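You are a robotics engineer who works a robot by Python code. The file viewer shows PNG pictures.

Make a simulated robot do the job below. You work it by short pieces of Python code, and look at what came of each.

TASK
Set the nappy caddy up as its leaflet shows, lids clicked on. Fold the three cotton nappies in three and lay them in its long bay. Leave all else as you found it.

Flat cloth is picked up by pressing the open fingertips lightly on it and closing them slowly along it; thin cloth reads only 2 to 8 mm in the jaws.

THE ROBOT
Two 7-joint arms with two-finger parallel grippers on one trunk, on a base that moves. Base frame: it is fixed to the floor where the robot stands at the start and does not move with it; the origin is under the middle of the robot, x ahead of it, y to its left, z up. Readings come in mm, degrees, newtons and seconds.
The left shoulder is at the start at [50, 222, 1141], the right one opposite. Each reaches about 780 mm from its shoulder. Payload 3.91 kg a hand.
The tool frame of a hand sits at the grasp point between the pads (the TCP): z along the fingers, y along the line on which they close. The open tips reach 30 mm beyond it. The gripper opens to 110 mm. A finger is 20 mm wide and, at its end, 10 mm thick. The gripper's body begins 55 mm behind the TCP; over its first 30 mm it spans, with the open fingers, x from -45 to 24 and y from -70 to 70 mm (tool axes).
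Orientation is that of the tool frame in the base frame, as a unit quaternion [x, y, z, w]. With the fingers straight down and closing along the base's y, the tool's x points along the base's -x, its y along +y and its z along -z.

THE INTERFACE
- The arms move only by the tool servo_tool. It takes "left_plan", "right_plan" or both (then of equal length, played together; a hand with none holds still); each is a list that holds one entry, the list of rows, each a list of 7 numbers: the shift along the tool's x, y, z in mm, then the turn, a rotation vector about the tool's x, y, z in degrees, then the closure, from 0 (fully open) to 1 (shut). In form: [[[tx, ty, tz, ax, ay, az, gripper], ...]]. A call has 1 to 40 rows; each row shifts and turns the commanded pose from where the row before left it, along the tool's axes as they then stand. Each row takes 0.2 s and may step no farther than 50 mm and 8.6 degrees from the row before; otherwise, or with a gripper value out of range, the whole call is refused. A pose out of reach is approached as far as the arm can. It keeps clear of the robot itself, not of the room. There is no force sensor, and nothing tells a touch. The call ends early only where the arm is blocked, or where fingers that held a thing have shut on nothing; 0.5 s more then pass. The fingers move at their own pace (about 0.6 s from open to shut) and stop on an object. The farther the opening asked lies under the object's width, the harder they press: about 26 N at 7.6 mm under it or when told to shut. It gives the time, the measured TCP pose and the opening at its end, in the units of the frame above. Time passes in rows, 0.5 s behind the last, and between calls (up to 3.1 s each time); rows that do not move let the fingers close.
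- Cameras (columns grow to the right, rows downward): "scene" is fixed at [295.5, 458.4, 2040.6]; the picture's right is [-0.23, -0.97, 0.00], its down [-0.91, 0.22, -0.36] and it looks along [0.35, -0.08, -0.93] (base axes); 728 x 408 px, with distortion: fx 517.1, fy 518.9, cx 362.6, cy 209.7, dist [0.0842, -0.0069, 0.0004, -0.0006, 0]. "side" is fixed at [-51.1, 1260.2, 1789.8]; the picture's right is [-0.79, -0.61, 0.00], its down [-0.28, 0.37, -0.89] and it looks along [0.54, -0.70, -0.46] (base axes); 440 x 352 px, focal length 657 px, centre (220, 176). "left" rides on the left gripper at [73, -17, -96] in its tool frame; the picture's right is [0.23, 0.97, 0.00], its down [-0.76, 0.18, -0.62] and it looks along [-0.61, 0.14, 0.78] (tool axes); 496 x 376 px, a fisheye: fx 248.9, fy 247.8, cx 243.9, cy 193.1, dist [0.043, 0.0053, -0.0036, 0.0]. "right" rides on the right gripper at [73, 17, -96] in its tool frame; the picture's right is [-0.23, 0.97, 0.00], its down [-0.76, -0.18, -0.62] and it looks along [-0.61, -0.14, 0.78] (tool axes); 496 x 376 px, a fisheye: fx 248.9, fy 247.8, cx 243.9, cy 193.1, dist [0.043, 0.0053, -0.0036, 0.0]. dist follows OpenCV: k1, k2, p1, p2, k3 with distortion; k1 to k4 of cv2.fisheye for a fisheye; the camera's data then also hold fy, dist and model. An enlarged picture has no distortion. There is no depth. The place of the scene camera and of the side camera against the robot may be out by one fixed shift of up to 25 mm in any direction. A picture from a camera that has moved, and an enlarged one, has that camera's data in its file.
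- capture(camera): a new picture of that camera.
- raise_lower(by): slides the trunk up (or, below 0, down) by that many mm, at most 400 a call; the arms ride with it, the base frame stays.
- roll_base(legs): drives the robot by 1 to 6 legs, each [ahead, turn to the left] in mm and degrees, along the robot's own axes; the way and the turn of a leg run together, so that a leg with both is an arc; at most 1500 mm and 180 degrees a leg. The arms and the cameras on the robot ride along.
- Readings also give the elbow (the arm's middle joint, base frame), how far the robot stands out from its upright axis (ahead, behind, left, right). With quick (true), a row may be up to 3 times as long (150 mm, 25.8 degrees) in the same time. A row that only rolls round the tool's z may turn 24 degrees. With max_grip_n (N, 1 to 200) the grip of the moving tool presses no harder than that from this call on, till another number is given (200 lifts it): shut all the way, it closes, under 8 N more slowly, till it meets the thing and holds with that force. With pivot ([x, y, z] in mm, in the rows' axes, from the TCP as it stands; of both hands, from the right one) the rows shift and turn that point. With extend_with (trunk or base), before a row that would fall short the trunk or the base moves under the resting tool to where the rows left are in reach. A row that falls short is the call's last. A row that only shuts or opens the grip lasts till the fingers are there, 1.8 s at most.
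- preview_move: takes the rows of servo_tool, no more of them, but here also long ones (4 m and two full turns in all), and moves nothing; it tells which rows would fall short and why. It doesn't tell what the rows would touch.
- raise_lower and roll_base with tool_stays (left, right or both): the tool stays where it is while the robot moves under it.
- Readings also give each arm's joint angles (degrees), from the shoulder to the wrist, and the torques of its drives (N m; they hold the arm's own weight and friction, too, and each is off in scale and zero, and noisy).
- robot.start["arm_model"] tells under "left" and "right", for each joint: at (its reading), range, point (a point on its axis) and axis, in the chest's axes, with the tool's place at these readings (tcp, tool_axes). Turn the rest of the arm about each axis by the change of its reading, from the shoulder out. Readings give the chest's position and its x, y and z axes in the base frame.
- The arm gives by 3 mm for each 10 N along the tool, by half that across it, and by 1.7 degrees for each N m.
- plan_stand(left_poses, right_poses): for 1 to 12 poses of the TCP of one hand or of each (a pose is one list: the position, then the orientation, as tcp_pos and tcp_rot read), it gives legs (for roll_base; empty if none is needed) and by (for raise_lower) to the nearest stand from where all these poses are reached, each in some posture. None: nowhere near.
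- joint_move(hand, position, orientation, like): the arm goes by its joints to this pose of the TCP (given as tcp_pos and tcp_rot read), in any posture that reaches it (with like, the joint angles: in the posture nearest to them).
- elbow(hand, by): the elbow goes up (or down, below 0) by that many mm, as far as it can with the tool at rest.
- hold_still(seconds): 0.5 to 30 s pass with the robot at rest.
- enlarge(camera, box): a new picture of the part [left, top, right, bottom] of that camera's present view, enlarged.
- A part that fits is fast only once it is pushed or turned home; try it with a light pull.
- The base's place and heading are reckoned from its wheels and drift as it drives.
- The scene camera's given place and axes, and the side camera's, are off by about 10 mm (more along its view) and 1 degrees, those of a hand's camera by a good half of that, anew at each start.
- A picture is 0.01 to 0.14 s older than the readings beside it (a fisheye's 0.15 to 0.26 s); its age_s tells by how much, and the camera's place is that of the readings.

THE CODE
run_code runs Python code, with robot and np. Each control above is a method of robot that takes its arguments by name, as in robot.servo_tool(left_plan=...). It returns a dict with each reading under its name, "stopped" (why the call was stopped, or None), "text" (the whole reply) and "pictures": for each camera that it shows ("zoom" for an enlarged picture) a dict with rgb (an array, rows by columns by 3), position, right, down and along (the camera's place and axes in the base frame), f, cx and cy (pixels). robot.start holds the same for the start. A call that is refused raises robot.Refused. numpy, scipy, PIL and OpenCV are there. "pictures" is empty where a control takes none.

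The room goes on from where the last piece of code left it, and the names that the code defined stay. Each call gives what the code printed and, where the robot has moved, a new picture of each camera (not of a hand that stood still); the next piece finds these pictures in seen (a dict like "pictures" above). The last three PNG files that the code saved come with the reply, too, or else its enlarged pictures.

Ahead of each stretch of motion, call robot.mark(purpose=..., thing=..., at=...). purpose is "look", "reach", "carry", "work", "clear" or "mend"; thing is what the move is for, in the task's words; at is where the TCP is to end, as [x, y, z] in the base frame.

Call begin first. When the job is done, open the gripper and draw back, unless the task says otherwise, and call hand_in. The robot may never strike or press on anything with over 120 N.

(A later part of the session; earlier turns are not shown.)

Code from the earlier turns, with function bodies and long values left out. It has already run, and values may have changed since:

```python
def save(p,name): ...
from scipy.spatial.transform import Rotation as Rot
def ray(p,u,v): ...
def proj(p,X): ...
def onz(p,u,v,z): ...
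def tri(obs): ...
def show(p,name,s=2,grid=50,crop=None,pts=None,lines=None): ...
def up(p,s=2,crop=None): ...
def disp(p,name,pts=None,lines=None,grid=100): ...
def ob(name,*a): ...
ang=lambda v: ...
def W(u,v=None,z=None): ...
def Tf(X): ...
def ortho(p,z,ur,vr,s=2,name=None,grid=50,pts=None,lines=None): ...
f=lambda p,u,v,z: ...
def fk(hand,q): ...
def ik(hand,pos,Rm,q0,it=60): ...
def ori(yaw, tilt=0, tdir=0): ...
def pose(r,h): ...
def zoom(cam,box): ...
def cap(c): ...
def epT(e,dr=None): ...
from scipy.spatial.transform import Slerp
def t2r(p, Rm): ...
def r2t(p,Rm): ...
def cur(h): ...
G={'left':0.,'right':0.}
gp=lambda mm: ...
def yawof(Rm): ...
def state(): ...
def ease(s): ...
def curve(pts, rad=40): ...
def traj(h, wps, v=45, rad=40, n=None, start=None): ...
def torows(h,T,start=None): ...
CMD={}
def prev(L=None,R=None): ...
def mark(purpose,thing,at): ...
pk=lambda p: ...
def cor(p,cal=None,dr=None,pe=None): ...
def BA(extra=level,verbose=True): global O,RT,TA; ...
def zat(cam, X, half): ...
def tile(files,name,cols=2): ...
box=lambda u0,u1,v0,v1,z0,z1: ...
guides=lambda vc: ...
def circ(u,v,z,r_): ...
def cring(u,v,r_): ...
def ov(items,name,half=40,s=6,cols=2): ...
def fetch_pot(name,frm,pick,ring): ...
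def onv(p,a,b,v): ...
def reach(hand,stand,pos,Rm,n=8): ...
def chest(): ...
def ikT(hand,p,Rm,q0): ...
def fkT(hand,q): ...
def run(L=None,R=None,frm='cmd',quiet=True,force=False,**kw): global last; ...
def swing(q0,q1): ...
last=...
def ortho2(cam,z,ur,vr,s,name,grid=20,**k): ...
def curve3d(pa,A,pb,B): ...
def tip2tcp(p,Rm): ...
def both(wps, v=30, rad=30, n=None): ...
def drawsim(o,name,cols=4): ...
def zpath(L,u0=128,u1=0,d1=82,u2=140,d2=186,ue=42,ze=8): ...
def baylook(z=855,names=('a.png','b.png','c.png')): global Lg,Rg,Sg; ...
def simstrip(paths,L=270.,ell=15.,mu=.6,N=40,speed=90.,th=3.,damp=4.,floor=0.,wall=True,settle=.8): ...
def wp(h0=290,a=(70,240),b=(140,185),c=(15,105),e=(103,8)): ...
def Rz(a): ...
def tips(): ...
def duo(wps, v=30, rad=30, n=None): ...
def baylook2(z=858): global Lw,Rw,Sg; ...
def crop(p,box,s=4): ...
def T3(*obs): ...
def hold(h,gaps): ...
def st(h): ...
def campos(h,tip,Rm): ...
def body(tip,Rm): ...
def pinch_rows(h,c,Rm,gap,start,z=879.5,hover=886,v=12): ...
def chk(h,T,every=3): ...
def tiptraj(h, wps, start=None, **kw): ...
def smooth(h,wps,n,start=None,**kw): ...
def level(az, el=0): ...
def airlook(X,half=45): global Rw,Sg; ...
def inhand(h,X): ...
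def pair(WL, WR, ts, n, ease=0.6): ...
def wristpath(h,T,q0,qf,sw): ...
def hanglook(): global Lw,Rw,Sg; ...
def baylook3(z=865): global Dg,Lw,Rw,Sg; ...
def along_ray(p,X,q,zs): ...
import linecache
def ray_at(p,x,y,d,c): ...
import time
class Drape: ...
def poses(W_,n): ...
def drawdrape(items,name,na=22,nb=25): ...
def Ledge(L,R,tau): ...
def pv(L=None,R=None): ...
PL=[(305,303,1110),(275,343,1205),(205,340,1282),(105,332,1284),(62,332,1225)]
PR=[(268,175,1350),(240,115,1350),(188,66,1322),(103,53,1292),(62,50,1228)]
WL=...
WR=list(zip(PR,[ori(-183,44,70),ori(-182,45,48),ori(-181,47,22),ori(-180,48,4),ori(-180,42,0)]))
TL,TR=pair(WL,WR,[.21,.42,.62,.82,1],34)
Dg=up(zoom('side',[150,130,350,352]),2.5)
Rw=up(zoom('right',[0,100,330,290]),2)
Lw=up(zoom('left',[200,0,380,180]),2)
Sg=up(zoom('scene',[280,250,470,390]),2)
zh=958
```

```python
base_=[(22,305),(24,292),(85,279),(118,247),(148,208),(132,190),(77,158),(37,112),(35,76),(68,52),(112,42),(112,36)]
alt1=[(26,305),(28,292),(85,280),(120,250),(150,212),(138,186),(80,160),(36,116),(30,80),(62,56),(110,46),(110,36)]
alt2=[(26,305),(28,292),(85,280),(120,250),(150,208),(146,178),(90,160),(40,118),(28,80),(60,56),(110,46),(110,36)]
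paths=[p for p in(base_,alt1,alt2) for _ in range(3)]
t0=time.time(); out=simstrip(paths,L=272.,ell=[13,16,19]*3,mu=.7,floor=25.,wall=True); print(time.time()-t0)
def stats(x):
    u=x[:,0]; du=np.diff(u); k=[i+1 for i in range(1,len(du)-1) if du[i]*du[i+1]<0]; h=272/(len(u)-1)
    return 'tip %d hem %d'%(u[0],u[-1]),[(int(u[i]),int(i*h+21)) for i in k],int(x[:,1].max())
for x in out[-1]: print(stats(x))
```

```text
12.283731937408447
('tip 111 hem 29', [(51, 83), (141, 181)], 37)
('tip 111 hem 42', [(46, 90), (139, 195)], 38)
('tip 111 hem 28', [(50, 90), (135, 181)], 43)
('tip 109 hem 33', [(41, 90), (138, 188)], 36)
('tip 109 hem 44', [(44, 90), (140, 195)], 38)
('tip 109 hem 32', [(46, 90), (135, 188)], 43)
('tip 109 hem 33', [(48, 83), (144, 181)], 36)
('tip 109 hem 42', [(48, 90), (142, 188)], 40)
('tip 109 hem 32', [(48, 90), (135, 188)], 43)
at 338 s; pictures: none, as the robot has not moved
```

```python
def duo2(wps,v=30,rad=30,n=None,ta=2):
    # wps: (u, v, z of the left tip, length between tips, du, dz of right against left, tilt left, tilt right)
    o=tips(); tl,Rl=o['left']; tr,Rr=o['right']; d0=tr-tl
    P=[tl]+[np.array(w[:3],float) for w in wps]; out_,s,kn=curve(P,rad); vs=v if np.ndim(v) else [v]*len(wps)
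    par=np.array([[np.linalg.norm(d0),d0[0],d0[2]]]+[list(w[3:6]) for w in wps],float)
    RL=Rot.from_matrix(np.array([Rl]+[ori(90,w[6]) for w in wps])); RR=Rot.from_matrix(np.array([Rr]+[ori(-180,w[7]) for w in wps]))
    cost=np.array([max((kn[i+1]-kn[i])/vs[i],np.degrees((RL[i].inv()*RL[i+1]).magnitude())/7,np.degrees((RR[i].inv()*RR[i+1]).magnitude())/7,np.abs(par[i+1]-par[i]).max()/20,1e-3) for i in range(len(wps))]); ck=np.r_[0,np.cumsum(cost)]; tot=ck[-1]
    N=int(np.ceil(tot+ta)) if n is None else n; ta=min(ta,N/2); t=np.arange(1,N+1.); vm=tot/(N-ta)
    c=np.clip(np.where(t<ta,.5*vm*t*t/ta,np.where(t>N-ta,tot-.5*vm*(N-t)**2/ta,vm*(t-ta/2))),0,tot)
    A=Slerp(ck,RL)(c).as_matrix(); B=Slerp(ck,RR)(c).as_matrix(); TL=[];TR=[]
    for i,x in enumerate(c):
        ss=np.interp(x,ck,kn); p=np.array([np.interp(ss,s,out_[:,k]) for k in range(3)]); Ln,du,dz=[np.interp(x,ck,par[:,k]) for k in range(3)]
        d=np.array([du,-np.sqrt(Ln**2-du**2-dz**2),dz])
        TL.append((tip2tcp(p,A[i]),A[i],G['left'])); TR.append((tip2tcp(p+d,B[i]),B[i],G['right']))
    return TL,TR
TL,TR=duo2([(43,345,1161,284,17,-10,6,36)],v=10,n=10,ta=4)
chk('left',TL,9); chk('right',TR,9)
mark('carry','purple cotton nappy: lower its hem into the long bay',TR[-1][0])
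run(L=TL,R=TR)
Rw=up(zoom('right',[30,100,330,280]),2); disp(Rw,'c.png')
Lw=up(zoom('left',[170,0,350,180]),2); disp(Lw,'b.png')
Sg=up(zoom('scene',[280,250,470,400]),2); disp(Sg,'a.png')
```

```text
left 0 [124, 11, -78, 92, -69, 100, -11] 0.0
left 9 [117, 12, -82, 98, -67, 98, -8] 0.0
right 0 [128, 82, -69, 139, -81, 106, 64] 0.0
right 9 [122, 86, -79, 143, -85, 99, 63] 7.2
Traceback (most recent call last):
  File "code191", line 19, in <module>
    run(L=TL,R=TR)
    ~~~^^^^^^^^^^^
  File "code65", line 10, in run
    if 'every row is in reach' not in pv and not force: raise RuntimeError('not moved: '+pv)
                                                        ^^^^^^^^^^^^^^^^^^^^^^^^^^^^^^^^^^^^
RuntimeError: not moved: right hand would fall short: row 9 (row 9: joint 4 at its end (1 is at the shoulder); short by 6.0 mm and 0.0 degrees; the last pose is in reach with the trunk moved by -50.0 mm; with extend_with the robot looks for a place from which the rows are in reach)
at 338 s; pictures: scene, side
```

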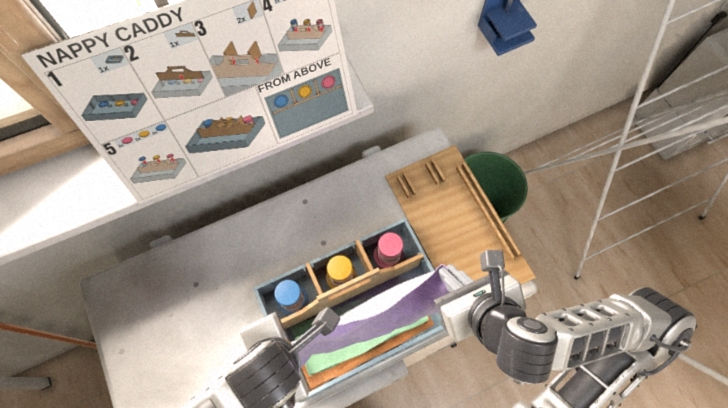

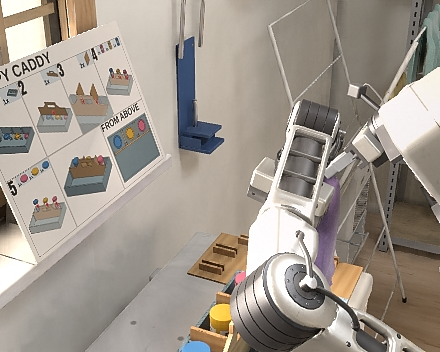

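```python
TL,TR=duo2([(43,345,1161,284,20,-12,6,24)],v=10,n=10,ta=4)
chk('right',TR,3)
mark('carry','purple cotton nappy: lower its hem into the long bay',TR[-1][0])
run(L=TL,R=TR)
Rw=up(zoom('right',[30,100,330,280]),2); disp(Rw,'c.png')
Lw=up(zoom('left',[170,0,350,180]),2); disp(Lw,'b.png')
Sg=up(zoom('scene',[280,250,470,400]),2); disp(Sg,'a.png')
```

```text
right 0 [128, 82, -69, 138, -81, 106, 64] 0.0
right 3 [125, 82, -72, 138, -80, 106, 63] 0.0
right 6 [120, 81, -76, 136, -79, 104, 63] 0.0
right 9 [119, 81, -78, 135, -79, 104, 62] 0.0
left 10 rows; at [  39.9  346.1 1194.7] off [ 0.5  1.1 -0.6] [-0.1, -0.2, 0.1] gap 1.8 q [117, 13, -82, 99, -67, 98, -8]
right 10 rows; at [  49.1   61.6 1180.6] off [ 0.1 -0.3  0.1] [-0.2, -0.2, -0.0] gap 2.2 q [123, 81, -82, 135, -79, 103, 62]
at 342 s; pictures: scene, right, left, side, c.png, b.png, a.png
```

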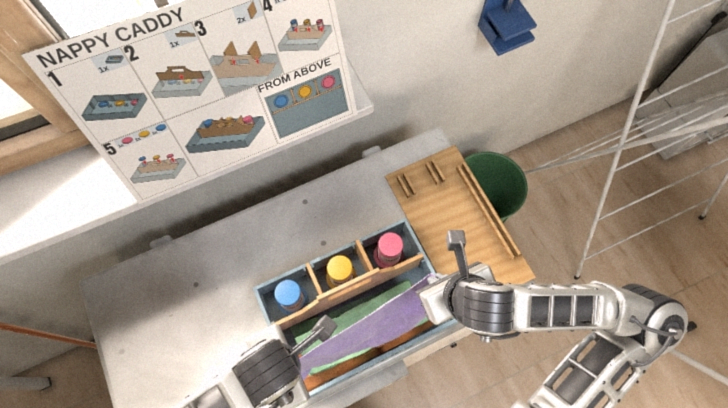

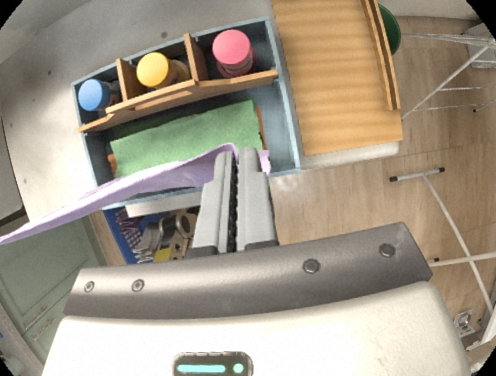

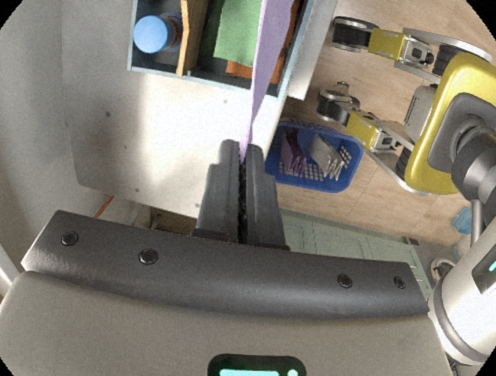

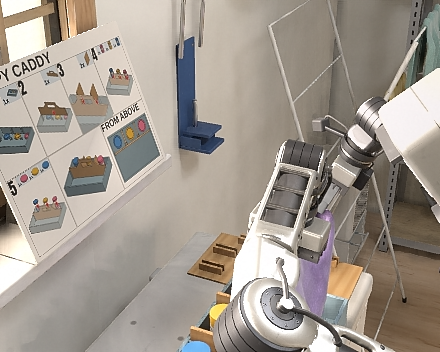

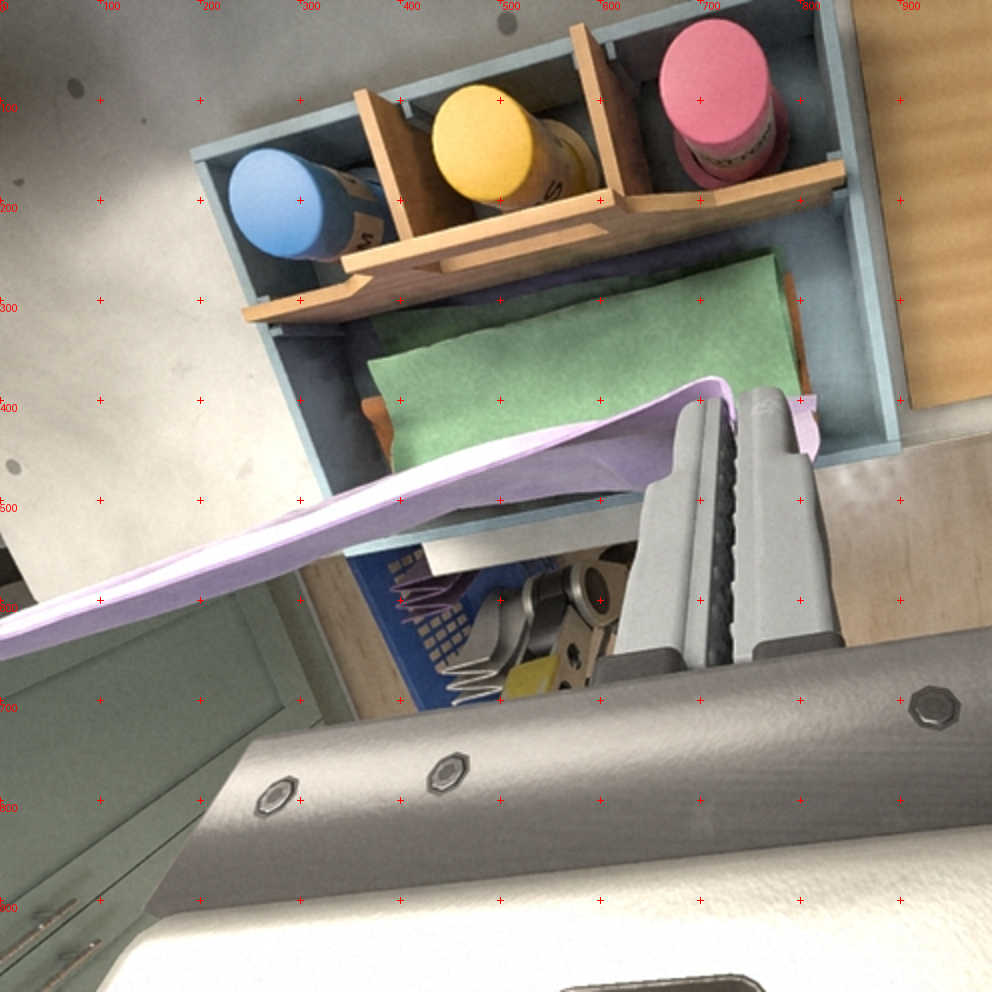

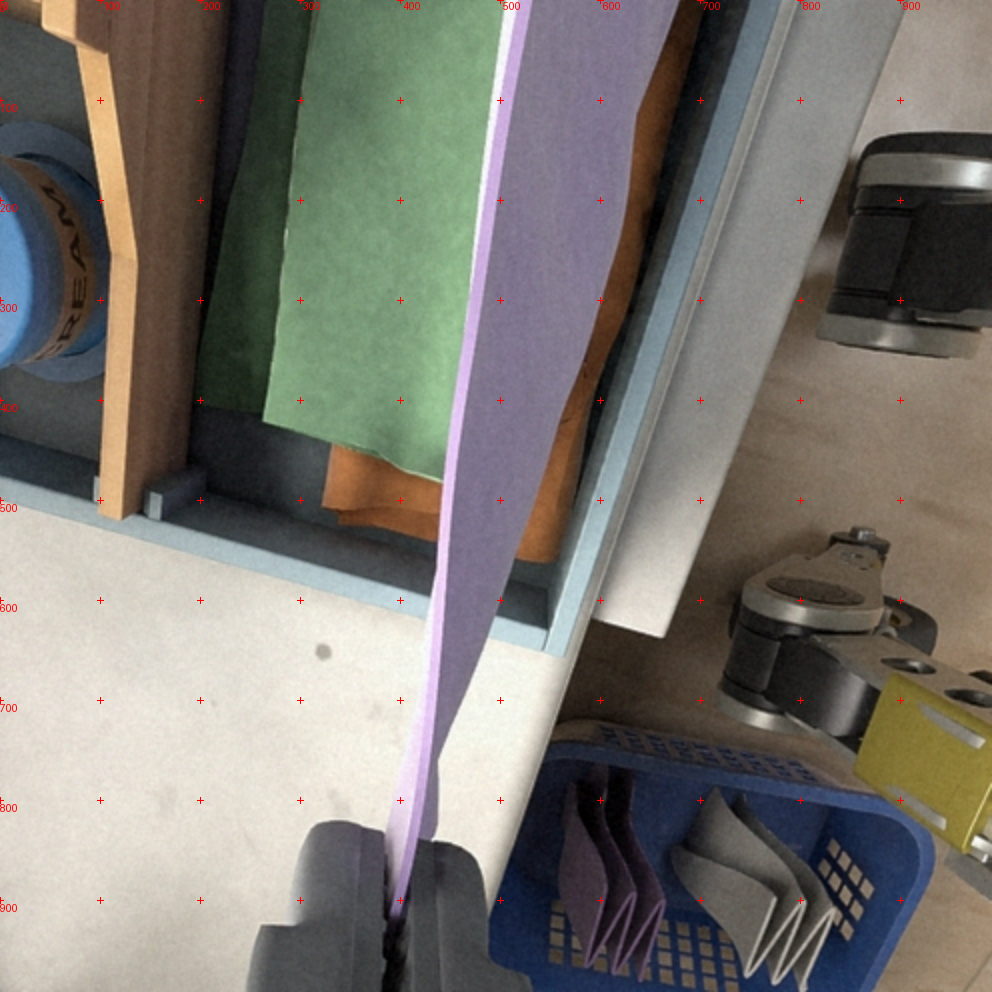

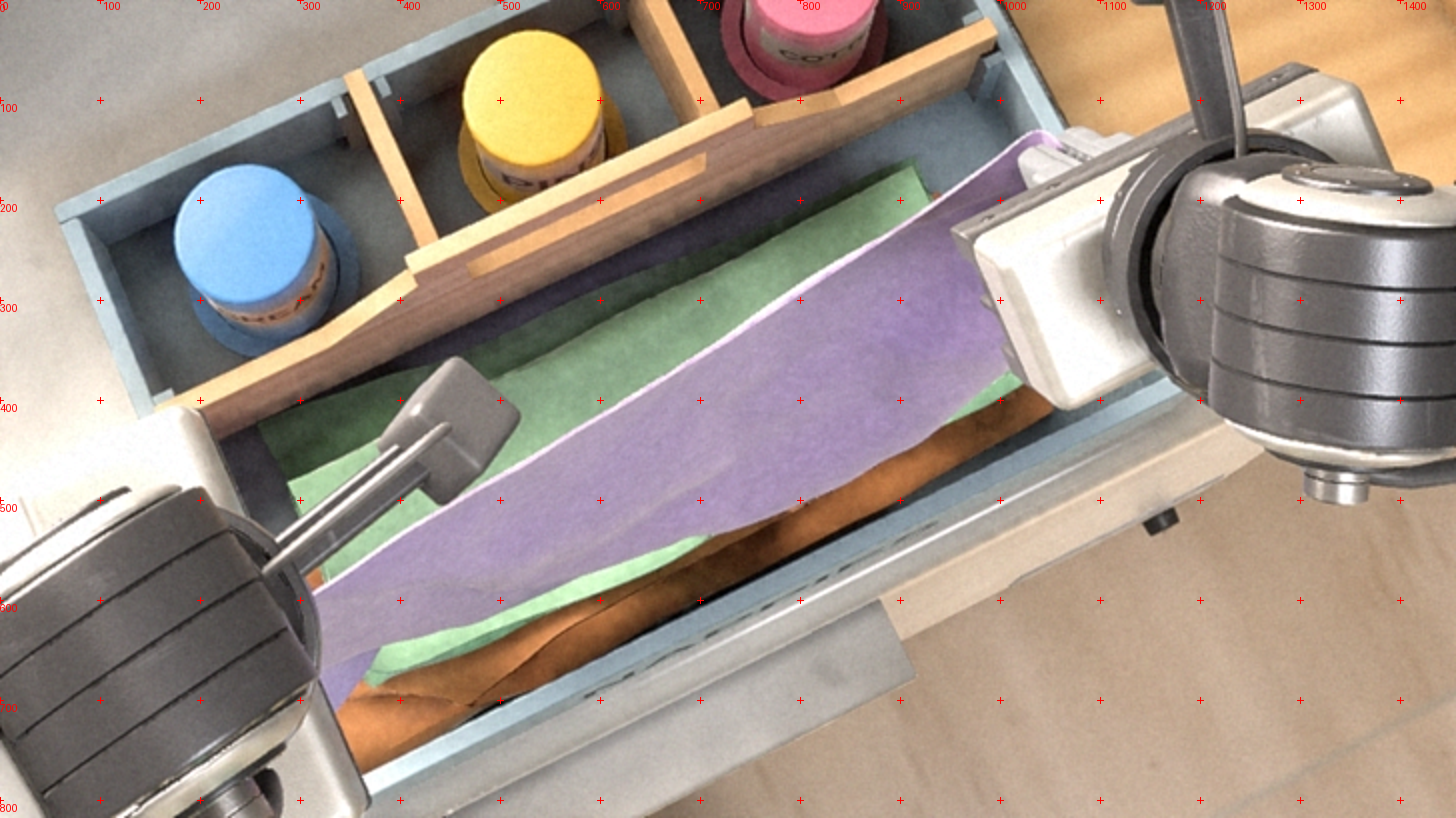

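```python
for x,y in[(335,710),(380,647),(450,628),(520,595),(600,567),(700,535),(800,505),(880,463),(940,425),(1005,372)]: print('hem',f(Sg,x,y,890))
print('D',f(Rw,817,396,890),f(Rw,817,396,900))
Rw2=up(zoom('right',[240,135,290,185]),2); disp(Rw2,'c.png')
Dg=up(zoom('side',[290,200,370,340]),2); disp(Dg,'b.png')
```

```text
hem [ 34.6 351.3 890. ]
hem [ 48.4 326.7 890. ]
hem [ 43.2 299.6 890. ]
hem [ 42.8 270.3 890. ]
hem [ 39.1 238.  890. ]
hem [ 33.3 197.9 890. ]
hem [ 26.8 157.9 890. ]
hem [ 27.7 122.5 890. ]
hem [ 30.6  94.6 890. ]
hem [ 37.9  62.  890. ]
D [ 39.8  44.1 890. ] [ 40.8  44.1 900. ]
at 342 s; pictures: c.png, b.png
```

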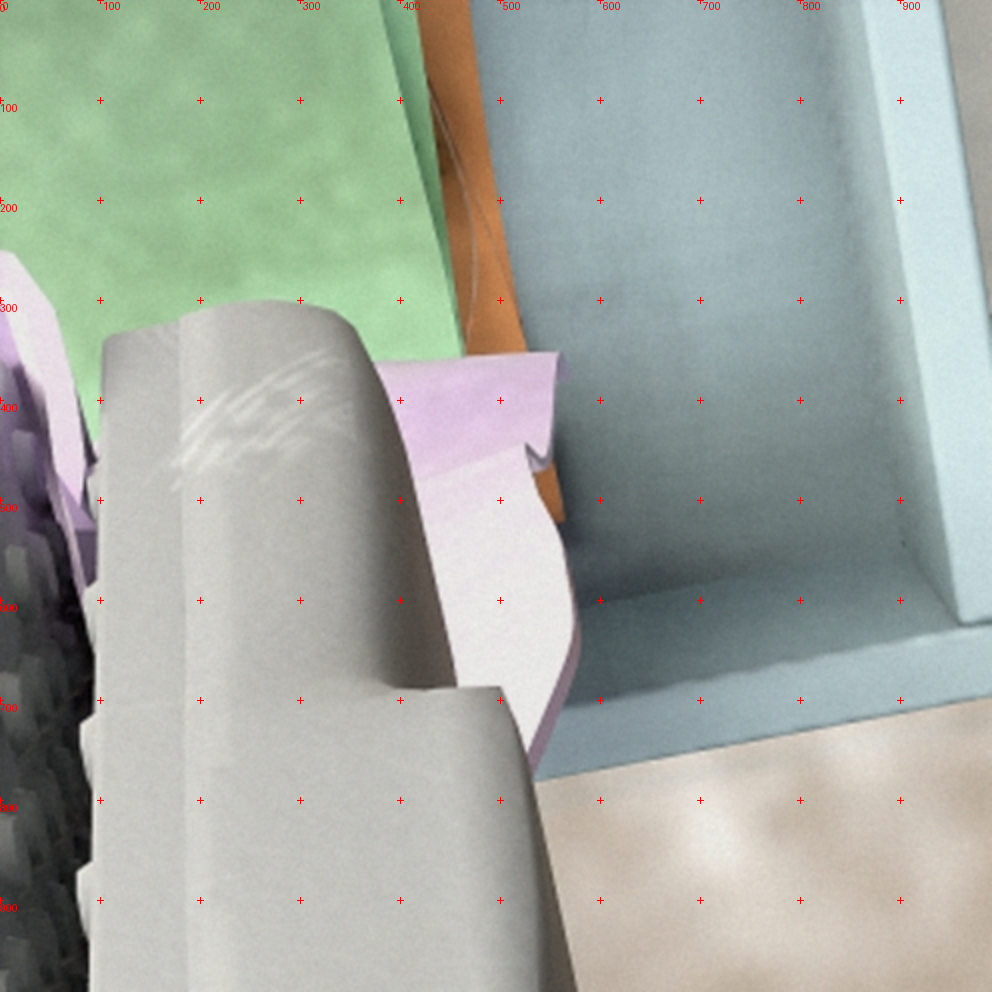

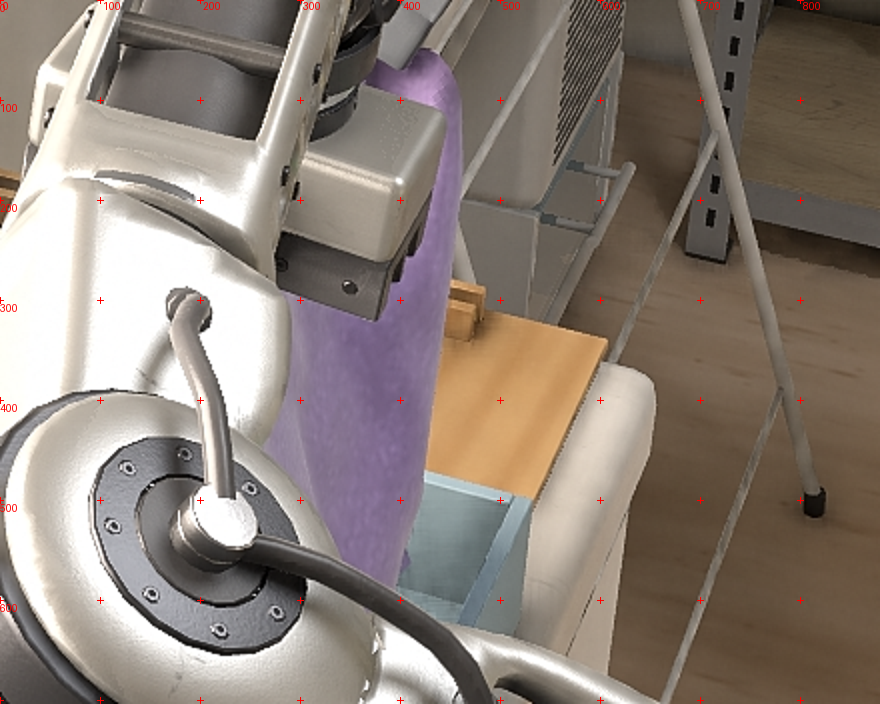

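```python
print('D',T3((Rw2,568,378),(Dg,410,567)))
H=852
TL,TR=duo2([(37,345,H+293,284,20,-13,5,22),(82,345,H+280,284,19,-13,4,24),(116,345,H+250,284,17,-12,3,24),(143,345,H+213,284,16,-12,2,24)],v=[8,14,16,16],rad=14)
print(len(TL),pv(TL,TR))
```

```text
D (array([ 38.7,  43.1, 894.4]), [0.4, 0.4])
13 every row is in reach
at 342 s; pictures: scene, side
```

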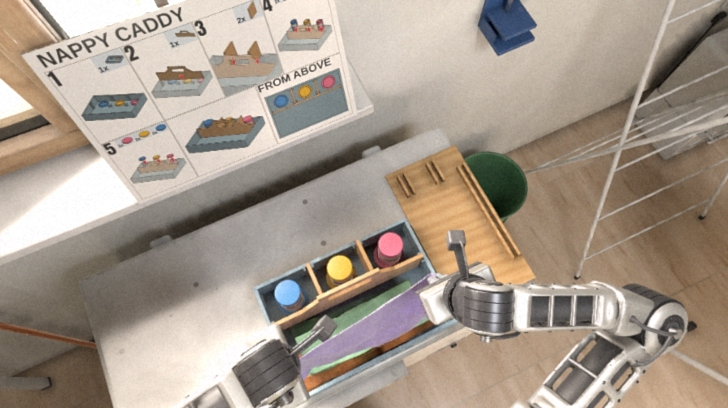

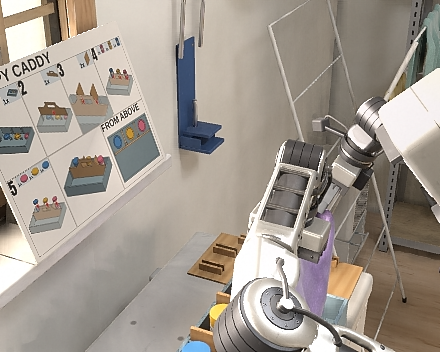

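```python
TL,TR=duo2([(37,345,H+292,284,20,-16,5,22),(82,345,H+279,284,19,-16,4,24),(116,345,H+249,284,17,-15,3,24),(143,345,H+213,284,16,-14,2,24)],v=[7,13,15,15],rad=14)
mark('work','purple cotton nappy: lay the first third',TR[-1][0])
run(L=TL,R=TR)
Rw=up(zoom('right',[100,90,330,260]),2); disp(Rw,'c.png')
Lw=up(zoom('left',[200,0,400,180]),2); disp(Lw,'b.png')
Sg=zoom('scene',[250,225,480,408]); ortho(Sg,878,(-20,190),(-10,385),3.5,'a.png',grid=20)
```

```text
left 14 rows; at [ 142.1  345.8 1099. ] off [ 0.3  0.8 -0.5] [0.2, -0.1, 0.1] gap 1.8 q [105, 7, -91, 79, -78, 93, -25]
right 14 rows; at [ 145.5   61.1 1082.6] off [ 0.5 -0.7  0.1] [-0.3, 0.1, -0.4] gap 2.2 q [105, 76, -92, 125, -100, 85, 57]
at 345 s; pictures: scene, right, left, side, c.png, b.png, a.png
```

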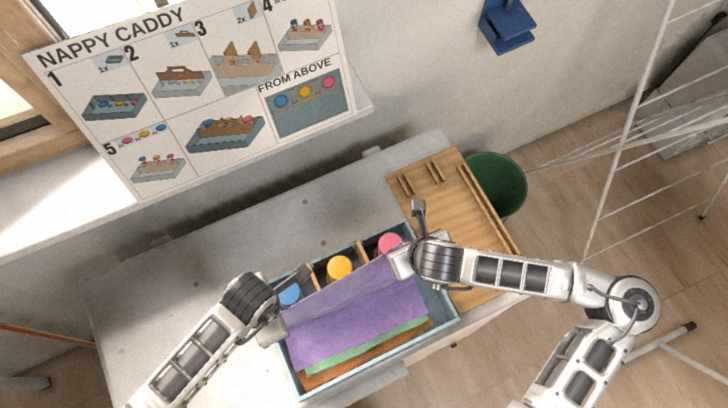

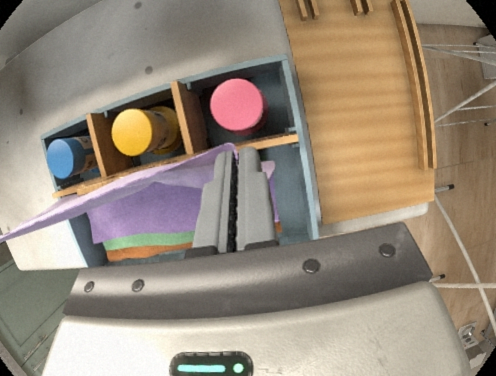

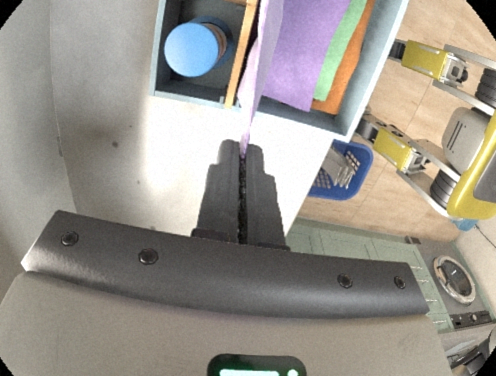

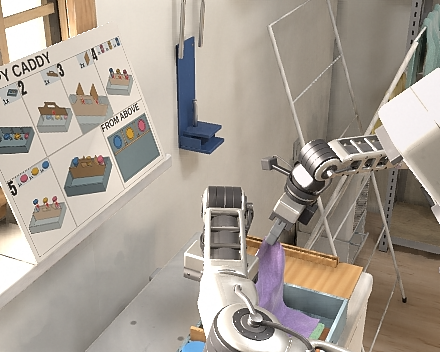

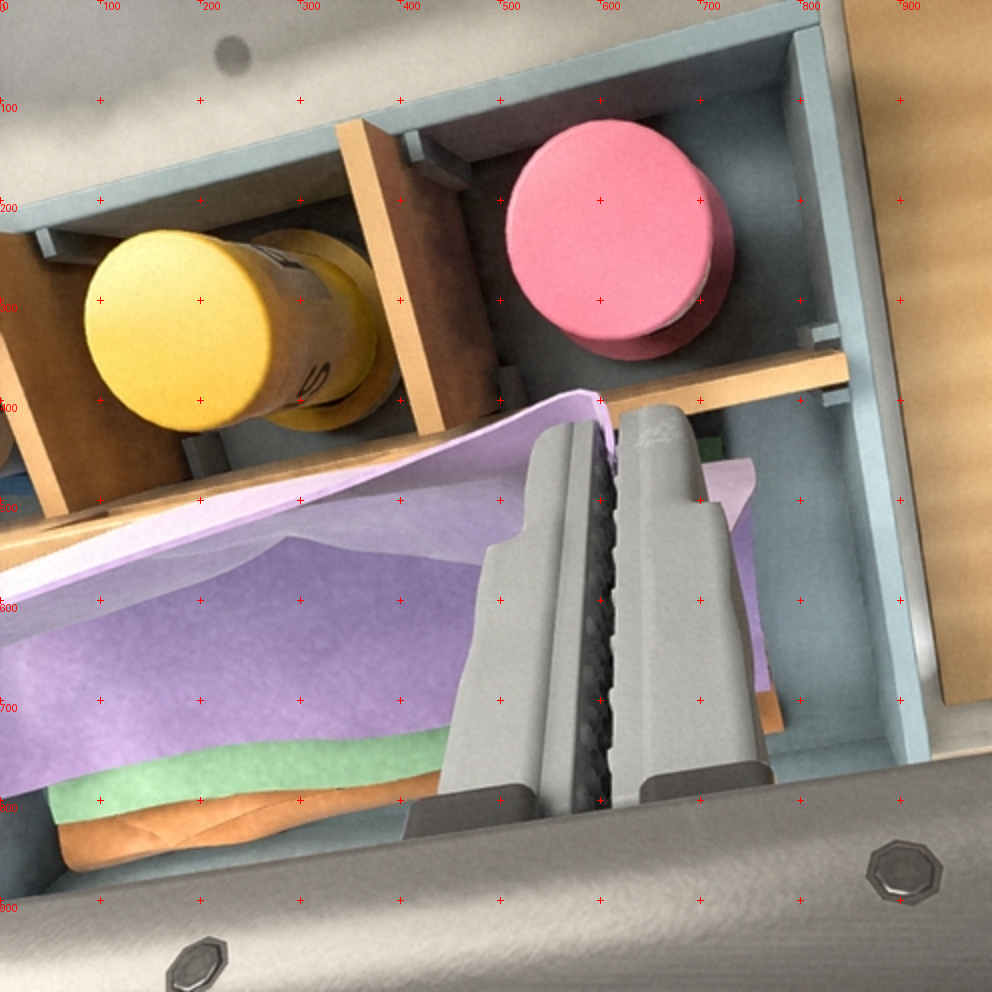

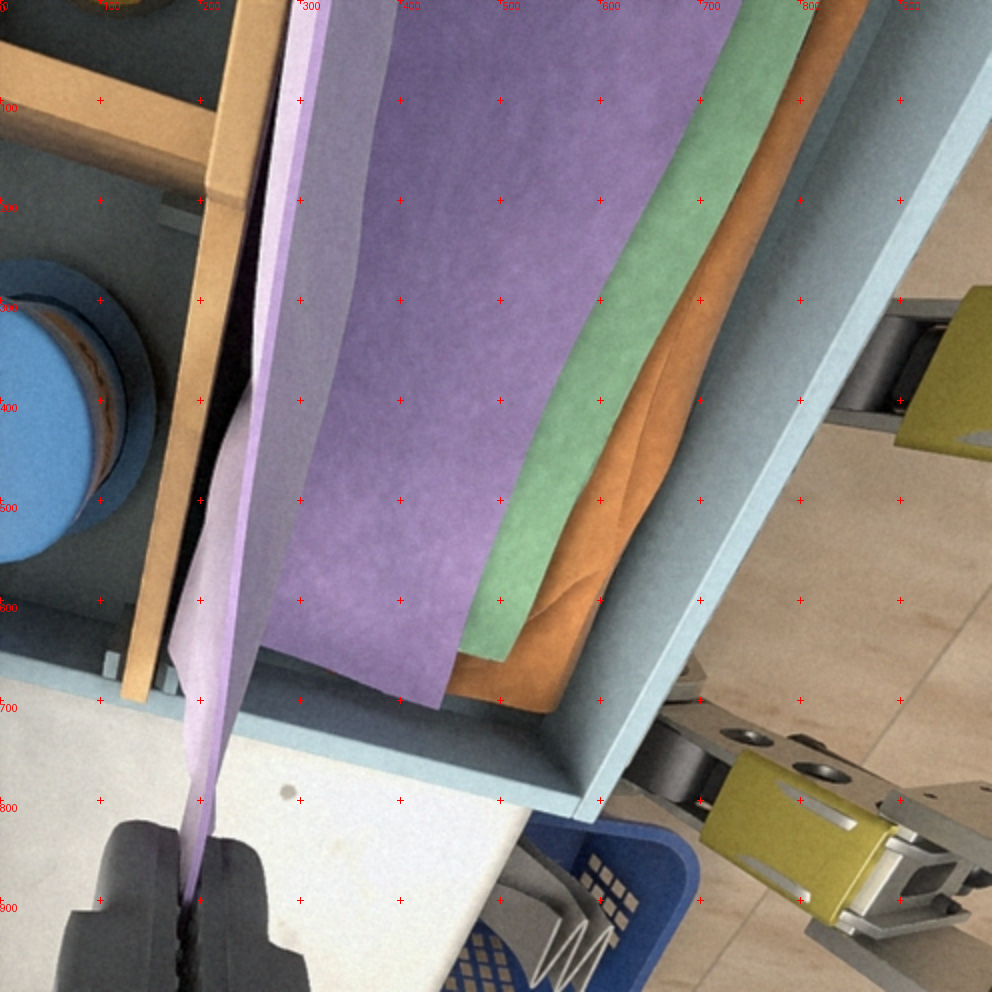

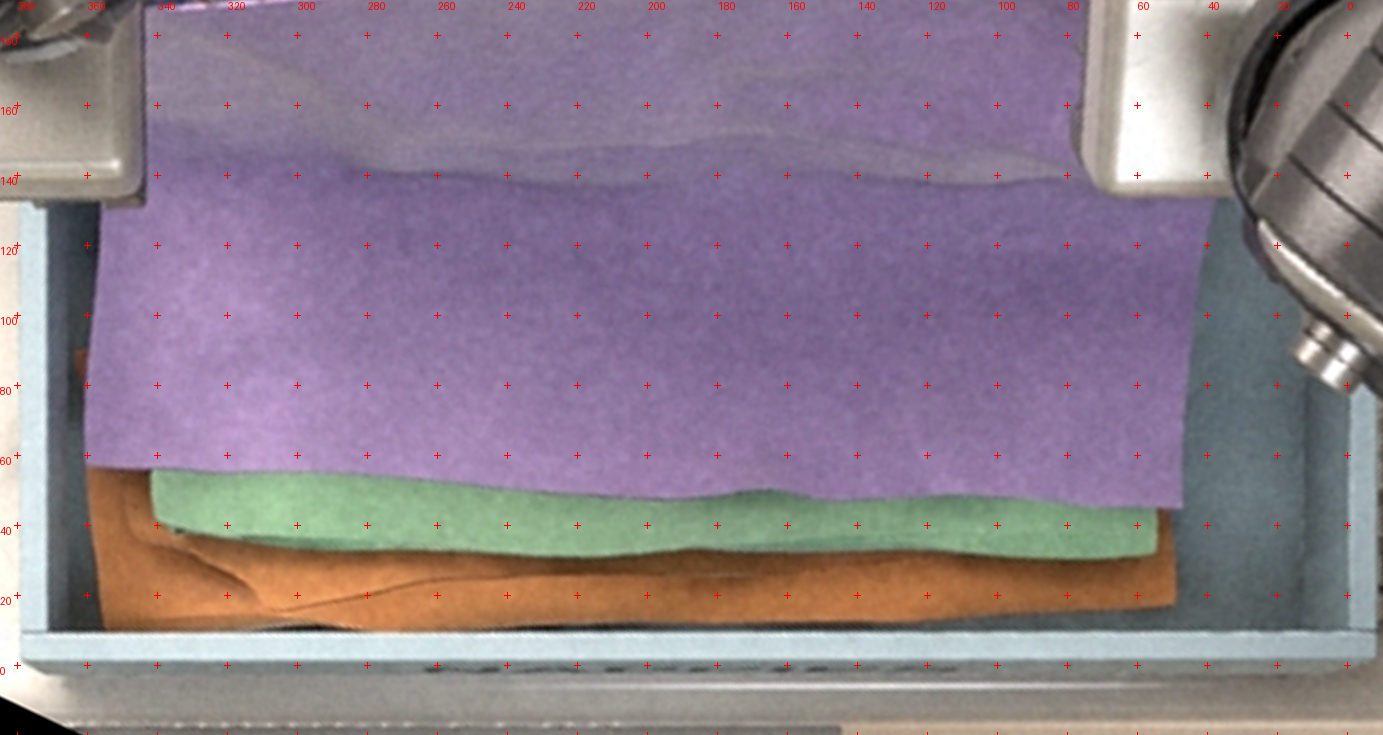

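```python
pre=[(44,305),(46,292),(92,279),(122,249),(143,213)]
V=[[(137,192),(84,163),(44,122),(36,84),(68,58),(116,48),(116,38)],
   [(135,196),(80,168),(42,125),(38,86),(70,58),(118,48),(118,38)],
   [(138,188),(88,160),(46,120),(36,80),(66,56),(116,48),(116,38)],
   [(135,196),(80,166),(38,120),(32,82),(66,56),(118,48),(118,38)]]
paths=[pre+p for p in V for _ in range(3)]
out=simstrip(paths,L=272.,ell=[13,16,19]*4,mu=.7,floor=25.,wall=True)
for x in out[-1]: print(stats(x))
drawsim(out,'a.png',cols=6)
```

```text
('tip 116 hem 46', [(53, 90), (150, 188)], 37)
('tip 116 hem 44', [(50, 90), (141, 195)], 40)
('tip 116 hem 39', [(51, 90), (139, 188)], 43)
('tip 117 hem 46', [(47, 97), (144, 195)], 37)
('tip 117 hem 44', [(47, 97), (139, 195)], 39)
('tip 117 hem 39', [(50, 97), (136, 188)], 42)
('tip 116 hem 46', [(53, 90), (150, 188)], 37)
('tip 116 hem 44', [(51, 90), (144, 188)], 38)
('tip 116 hem 38', [(53, 90), (141, 188)], 43)
('tip 117 hem 46', [(47, 97), (144, 195)], 37)
('tip 117 hem 44', [(47, 97), (140, 195)], 39)
('tip 117 hem 39', [(50, 97), (136, 188)], 42)
at 345 s; pictures: none, as the robot has not moved
```

```python
TL,TR=duo2([(137,345,H+196,284,16,-14,2,24),(83,345,H+168,284,18,-14,0,21),(45,345,H+124,284,20,-14,0,15),(38,345,H+85,284,20,-11,0,13)],v=[12,16,16,13],rad=20)
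chk('right',TR,4)
mark('work','purple cotton nappy: lay the middle third',TR[-1][0])
run(L=TL,R=TR)
Rw=up(zoom('right',[80,20,330,220]),2); disp(Rw,'c.png')
Lw=up(zoom('left',[100,0,360,190]),2); disp(Lw,'b.png')
Sg=zoom('scene',[250,225,480,408]); ortho(Sg,885,(-20,190),(-10,385),3.5,'a.png',grid=20)
```

```text
right 0 [105, 77, -93, 126, -100, 84, 57] 0.0
right 4 [102, 82, -95, 134, -103, 83, 60] 0.0
right 8 [98, 85, -99, 139, -105, 81, 63] 0.0
right 12 [92, 85, -104, 139, -110, 77, 65] 0.2
right 13 [92, 85, -104, 139, -111, 76, 65] 0.0
left 14 rows; at [ 38.2 345.3 971.1] off [ 0.2  0.3 -0.4] [-0.0, -0.2, 0.1] gap 1.8 q [95, 12, -100, 107, -88, 80, -4]
right 14 rows; at [ 50.3  61.  959.5] off [ 0.  -0.9 -0.1] [-0.2, -0.0, -0.1] gap 2.2 q [89, 85, -101, 139, -111, 77, 65]
at 349 s; pictures: scene, right, left, side, c.png, b.png, a.png
```

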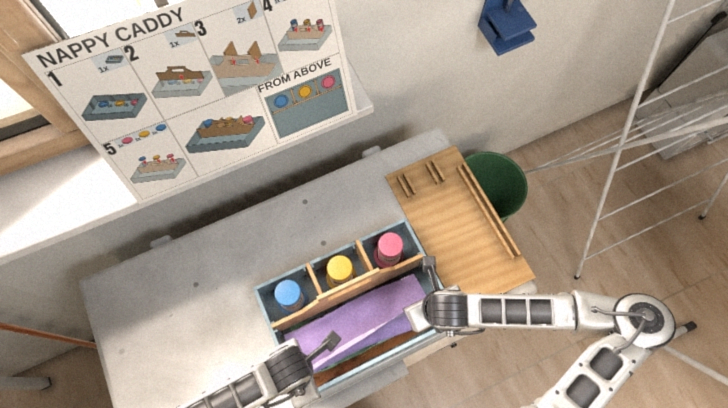

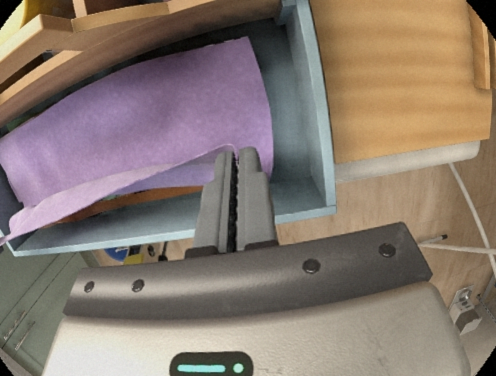

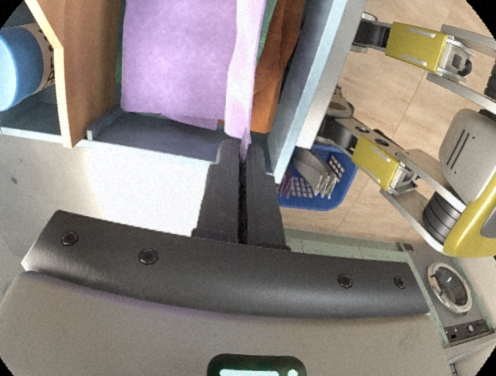

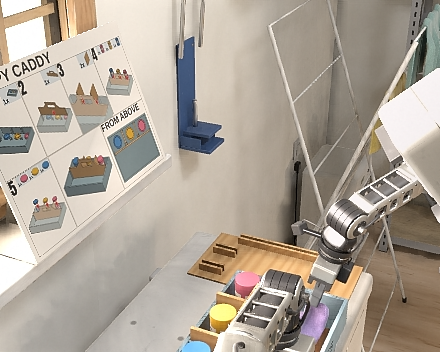

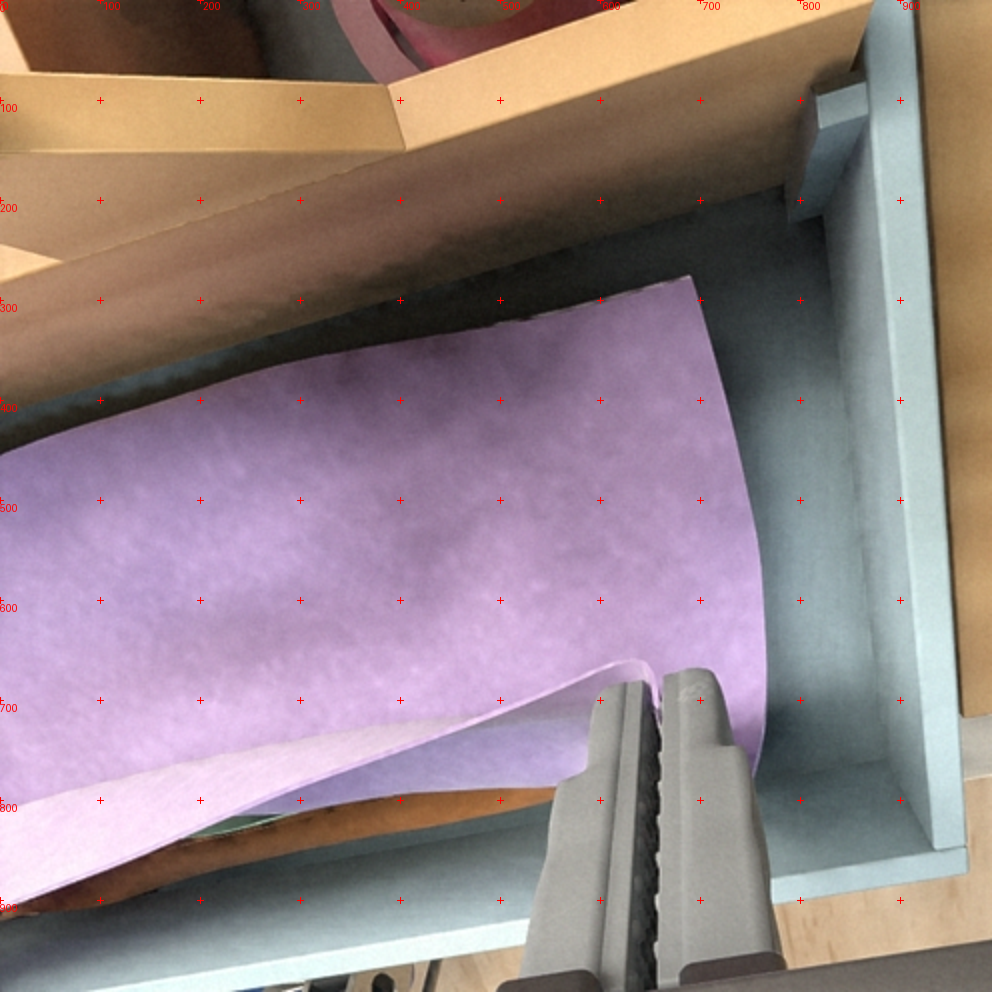

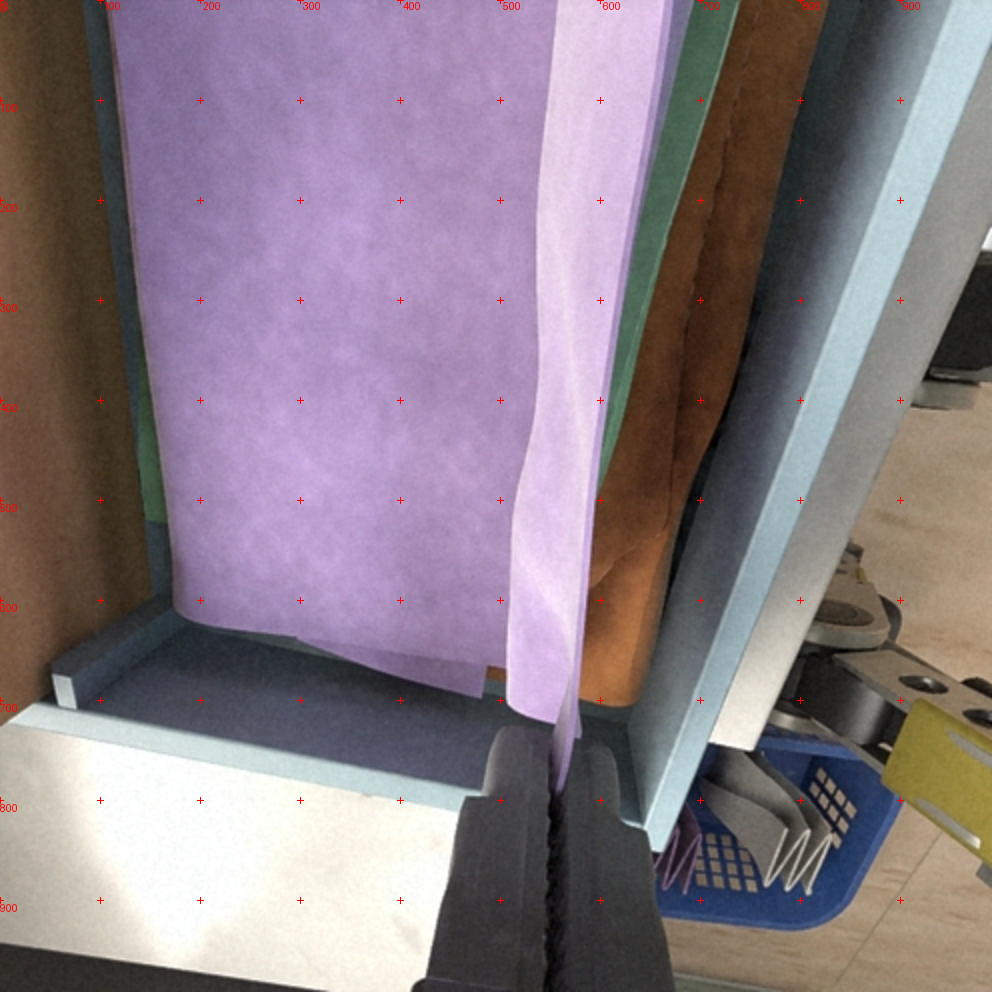

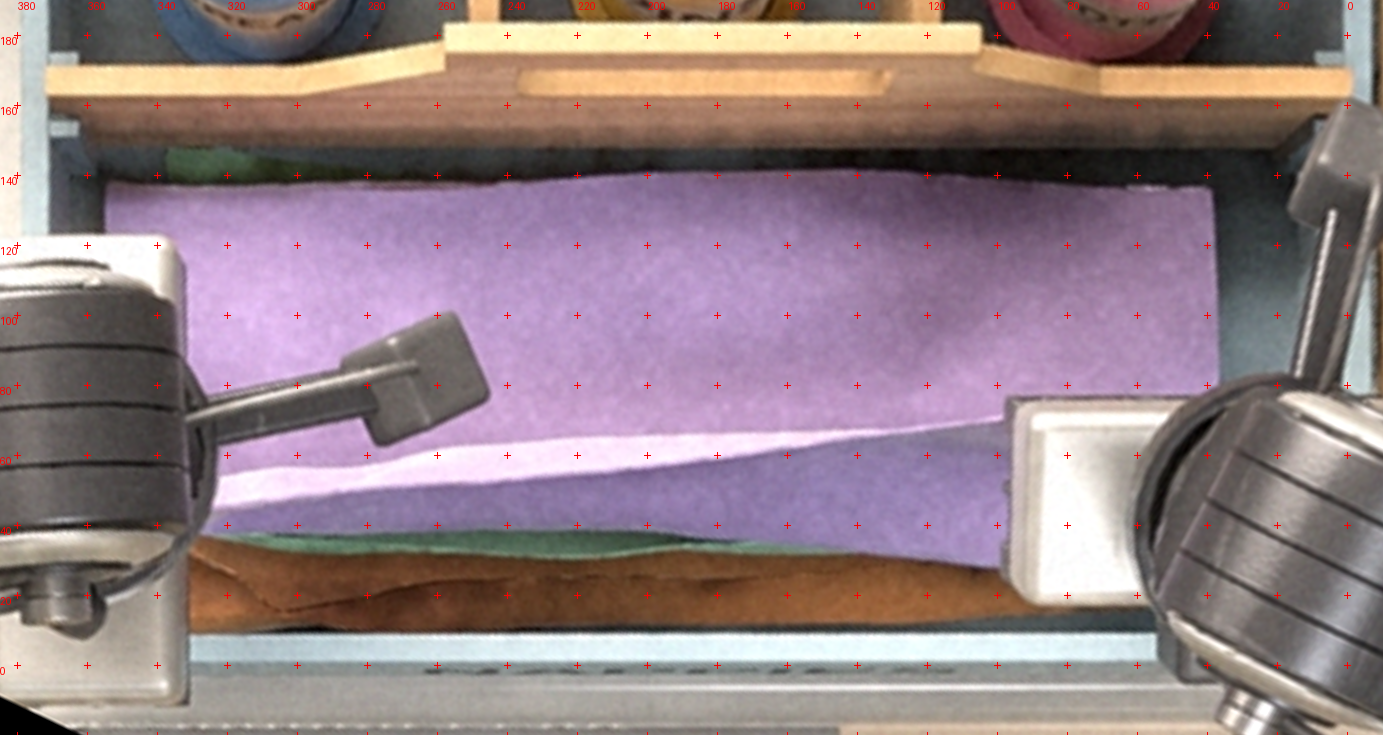

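```python
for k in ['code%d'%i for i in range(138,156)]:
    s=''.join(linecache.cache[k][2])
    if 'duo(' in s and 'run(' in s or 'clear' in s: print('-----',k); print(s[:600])
print(T3((Rw,692,277),(Sg,*proj(cor(Sg),W(np.array([136.5,38,885.])))[0])))
print(T3((Lw,175,600),(Sg,*proj(cor(Sg),W(np.array([137.5,354,885.])))[0])))
```

```text
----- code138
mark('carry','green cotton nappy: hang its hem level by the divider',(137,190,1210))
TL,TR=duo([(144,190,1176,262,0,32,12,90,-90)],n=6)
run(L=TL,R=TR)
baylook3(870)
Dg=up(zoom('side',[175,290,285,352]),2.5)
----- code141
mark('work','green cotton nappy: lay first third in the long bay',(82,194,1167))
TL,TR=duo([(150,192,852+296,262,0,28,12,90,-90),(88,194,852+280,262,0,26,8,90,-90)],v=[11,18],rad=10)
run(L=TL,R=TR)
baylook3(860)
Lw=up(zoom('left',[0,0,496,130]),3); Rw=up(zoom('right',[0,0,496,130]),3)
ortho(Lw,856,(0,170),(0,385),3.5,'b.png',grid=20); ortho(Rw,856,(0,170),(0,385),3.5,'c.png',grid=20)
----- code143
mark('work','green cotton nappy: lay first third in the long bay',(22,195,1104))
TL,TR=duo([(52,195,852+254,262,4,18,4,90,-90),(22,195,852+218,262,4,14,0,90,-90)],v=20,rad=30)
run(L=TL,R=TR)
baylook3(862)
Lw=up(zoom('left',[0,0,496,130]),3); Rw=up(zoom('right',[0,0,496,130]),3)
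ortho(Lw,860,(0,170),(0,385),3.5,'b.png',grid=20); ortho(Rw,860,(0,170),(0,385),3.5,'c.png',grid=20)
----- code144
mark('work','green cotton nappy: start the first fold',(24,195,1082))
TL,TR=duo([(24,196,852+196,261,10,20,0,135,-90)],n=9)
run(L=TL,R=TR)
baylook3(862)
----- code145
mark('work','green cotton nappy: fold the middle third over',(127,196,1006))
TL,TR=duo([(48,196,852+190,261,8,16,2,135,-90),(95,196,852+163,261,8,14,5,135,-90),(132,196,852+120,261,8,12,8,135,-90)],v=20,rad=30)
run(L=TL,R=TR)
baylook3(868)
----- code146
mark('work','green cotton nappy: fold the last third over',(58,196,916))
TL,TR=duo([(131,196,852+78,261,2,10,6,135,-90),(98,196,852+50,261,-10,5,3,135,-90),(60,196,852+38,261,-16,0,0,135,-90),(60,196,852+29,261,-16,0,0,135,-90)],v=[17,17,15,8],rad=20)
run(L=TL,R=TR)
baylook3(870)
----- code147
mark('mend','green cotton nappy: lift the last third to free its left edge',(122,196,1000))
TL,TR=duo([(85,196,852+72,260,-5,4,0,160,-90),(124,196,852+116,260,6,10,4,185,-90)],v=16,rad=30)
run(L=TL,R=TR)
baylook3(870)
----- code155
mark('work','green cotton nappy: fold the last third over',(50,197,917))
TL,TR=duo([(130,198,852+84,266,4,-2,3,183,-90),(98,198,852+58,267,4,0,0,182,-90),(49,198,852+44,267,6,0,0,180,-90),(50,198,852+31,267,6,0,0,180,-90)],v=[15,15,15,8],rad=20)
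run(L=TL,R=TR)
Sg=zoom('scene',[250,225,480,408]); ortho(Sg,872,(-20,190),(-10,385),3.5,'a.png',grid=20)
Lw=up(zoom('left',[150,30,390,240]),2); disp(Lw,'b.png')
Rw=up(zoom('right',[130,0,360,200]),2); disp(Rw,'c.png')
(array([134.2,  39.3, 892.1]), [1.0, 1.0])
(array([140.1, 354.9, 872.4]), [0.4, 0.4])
at 349 s; pictures: none, as the robot has not moved
```

```python
TL,TR=duo2([(70,345,H+62,284,16,-4,-3,12),(118,345,H+54,284,11,-1,-6,8),(118,345,H+45,284,11,-1,-6,8)],v=[13,14,7],rad=14)
chk('right',TR,4); chk('left',TL,4)
mark('work','purple cotton nappy: fold the last third over',TR[-1][0])
run(L=TL,R=TR)
Rw=up(zoom('right',[110,60,330,240]),2); disp(Rw,'c.png')
Lw=up(zoom('left',[160,20,400,220]),2); disp(Lw,'b.png')
Sg=zoom('scene',[250,225,480,408]); ortho(Sg,890,(-20,190),(-10,385),3.5,'a.png',grid=20)
```

```text
right 0 [89, 84, -101, 138, -111, 76, 64] 0.0
right 4 [88, 78, -102, 128, -109, 74, 61] 0.0
right 8 [88, 72, -102, 118, -104, 74, 56] 0.0
right 9 [87, 72, -102, 118, -104, 73, 56] 0.0
left 0 [95, 12, -101, 106, -88, 80, -4] 0.0
left 4 [91, 9, -101, 92, -86, 80, -16] 0.0
left 8 [89, 6, -101, 79, -84, 81, -25] 0.0
left 9 [88, 6, -101, 79, -84, 81, -25] 0.0
left 10 rows; at [122.5 345.6 931.2] off [ 0.9  0.6 -0.1] [-0.2, -0.3, -0.0] gap 1.8 q [88, 6, -101, 79, -84, 81, -25]
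right 10 rows; at [124.5  60.5 930.2] off [ 0.3 -0.7  0.1] [-0.0, -0.2, -0.0] gap 2.2 q [88, 72, -103, 118, -105, 72, 56]
at 351 s; pictures: scene, right, left, side, c.png, b.png, a.png
```

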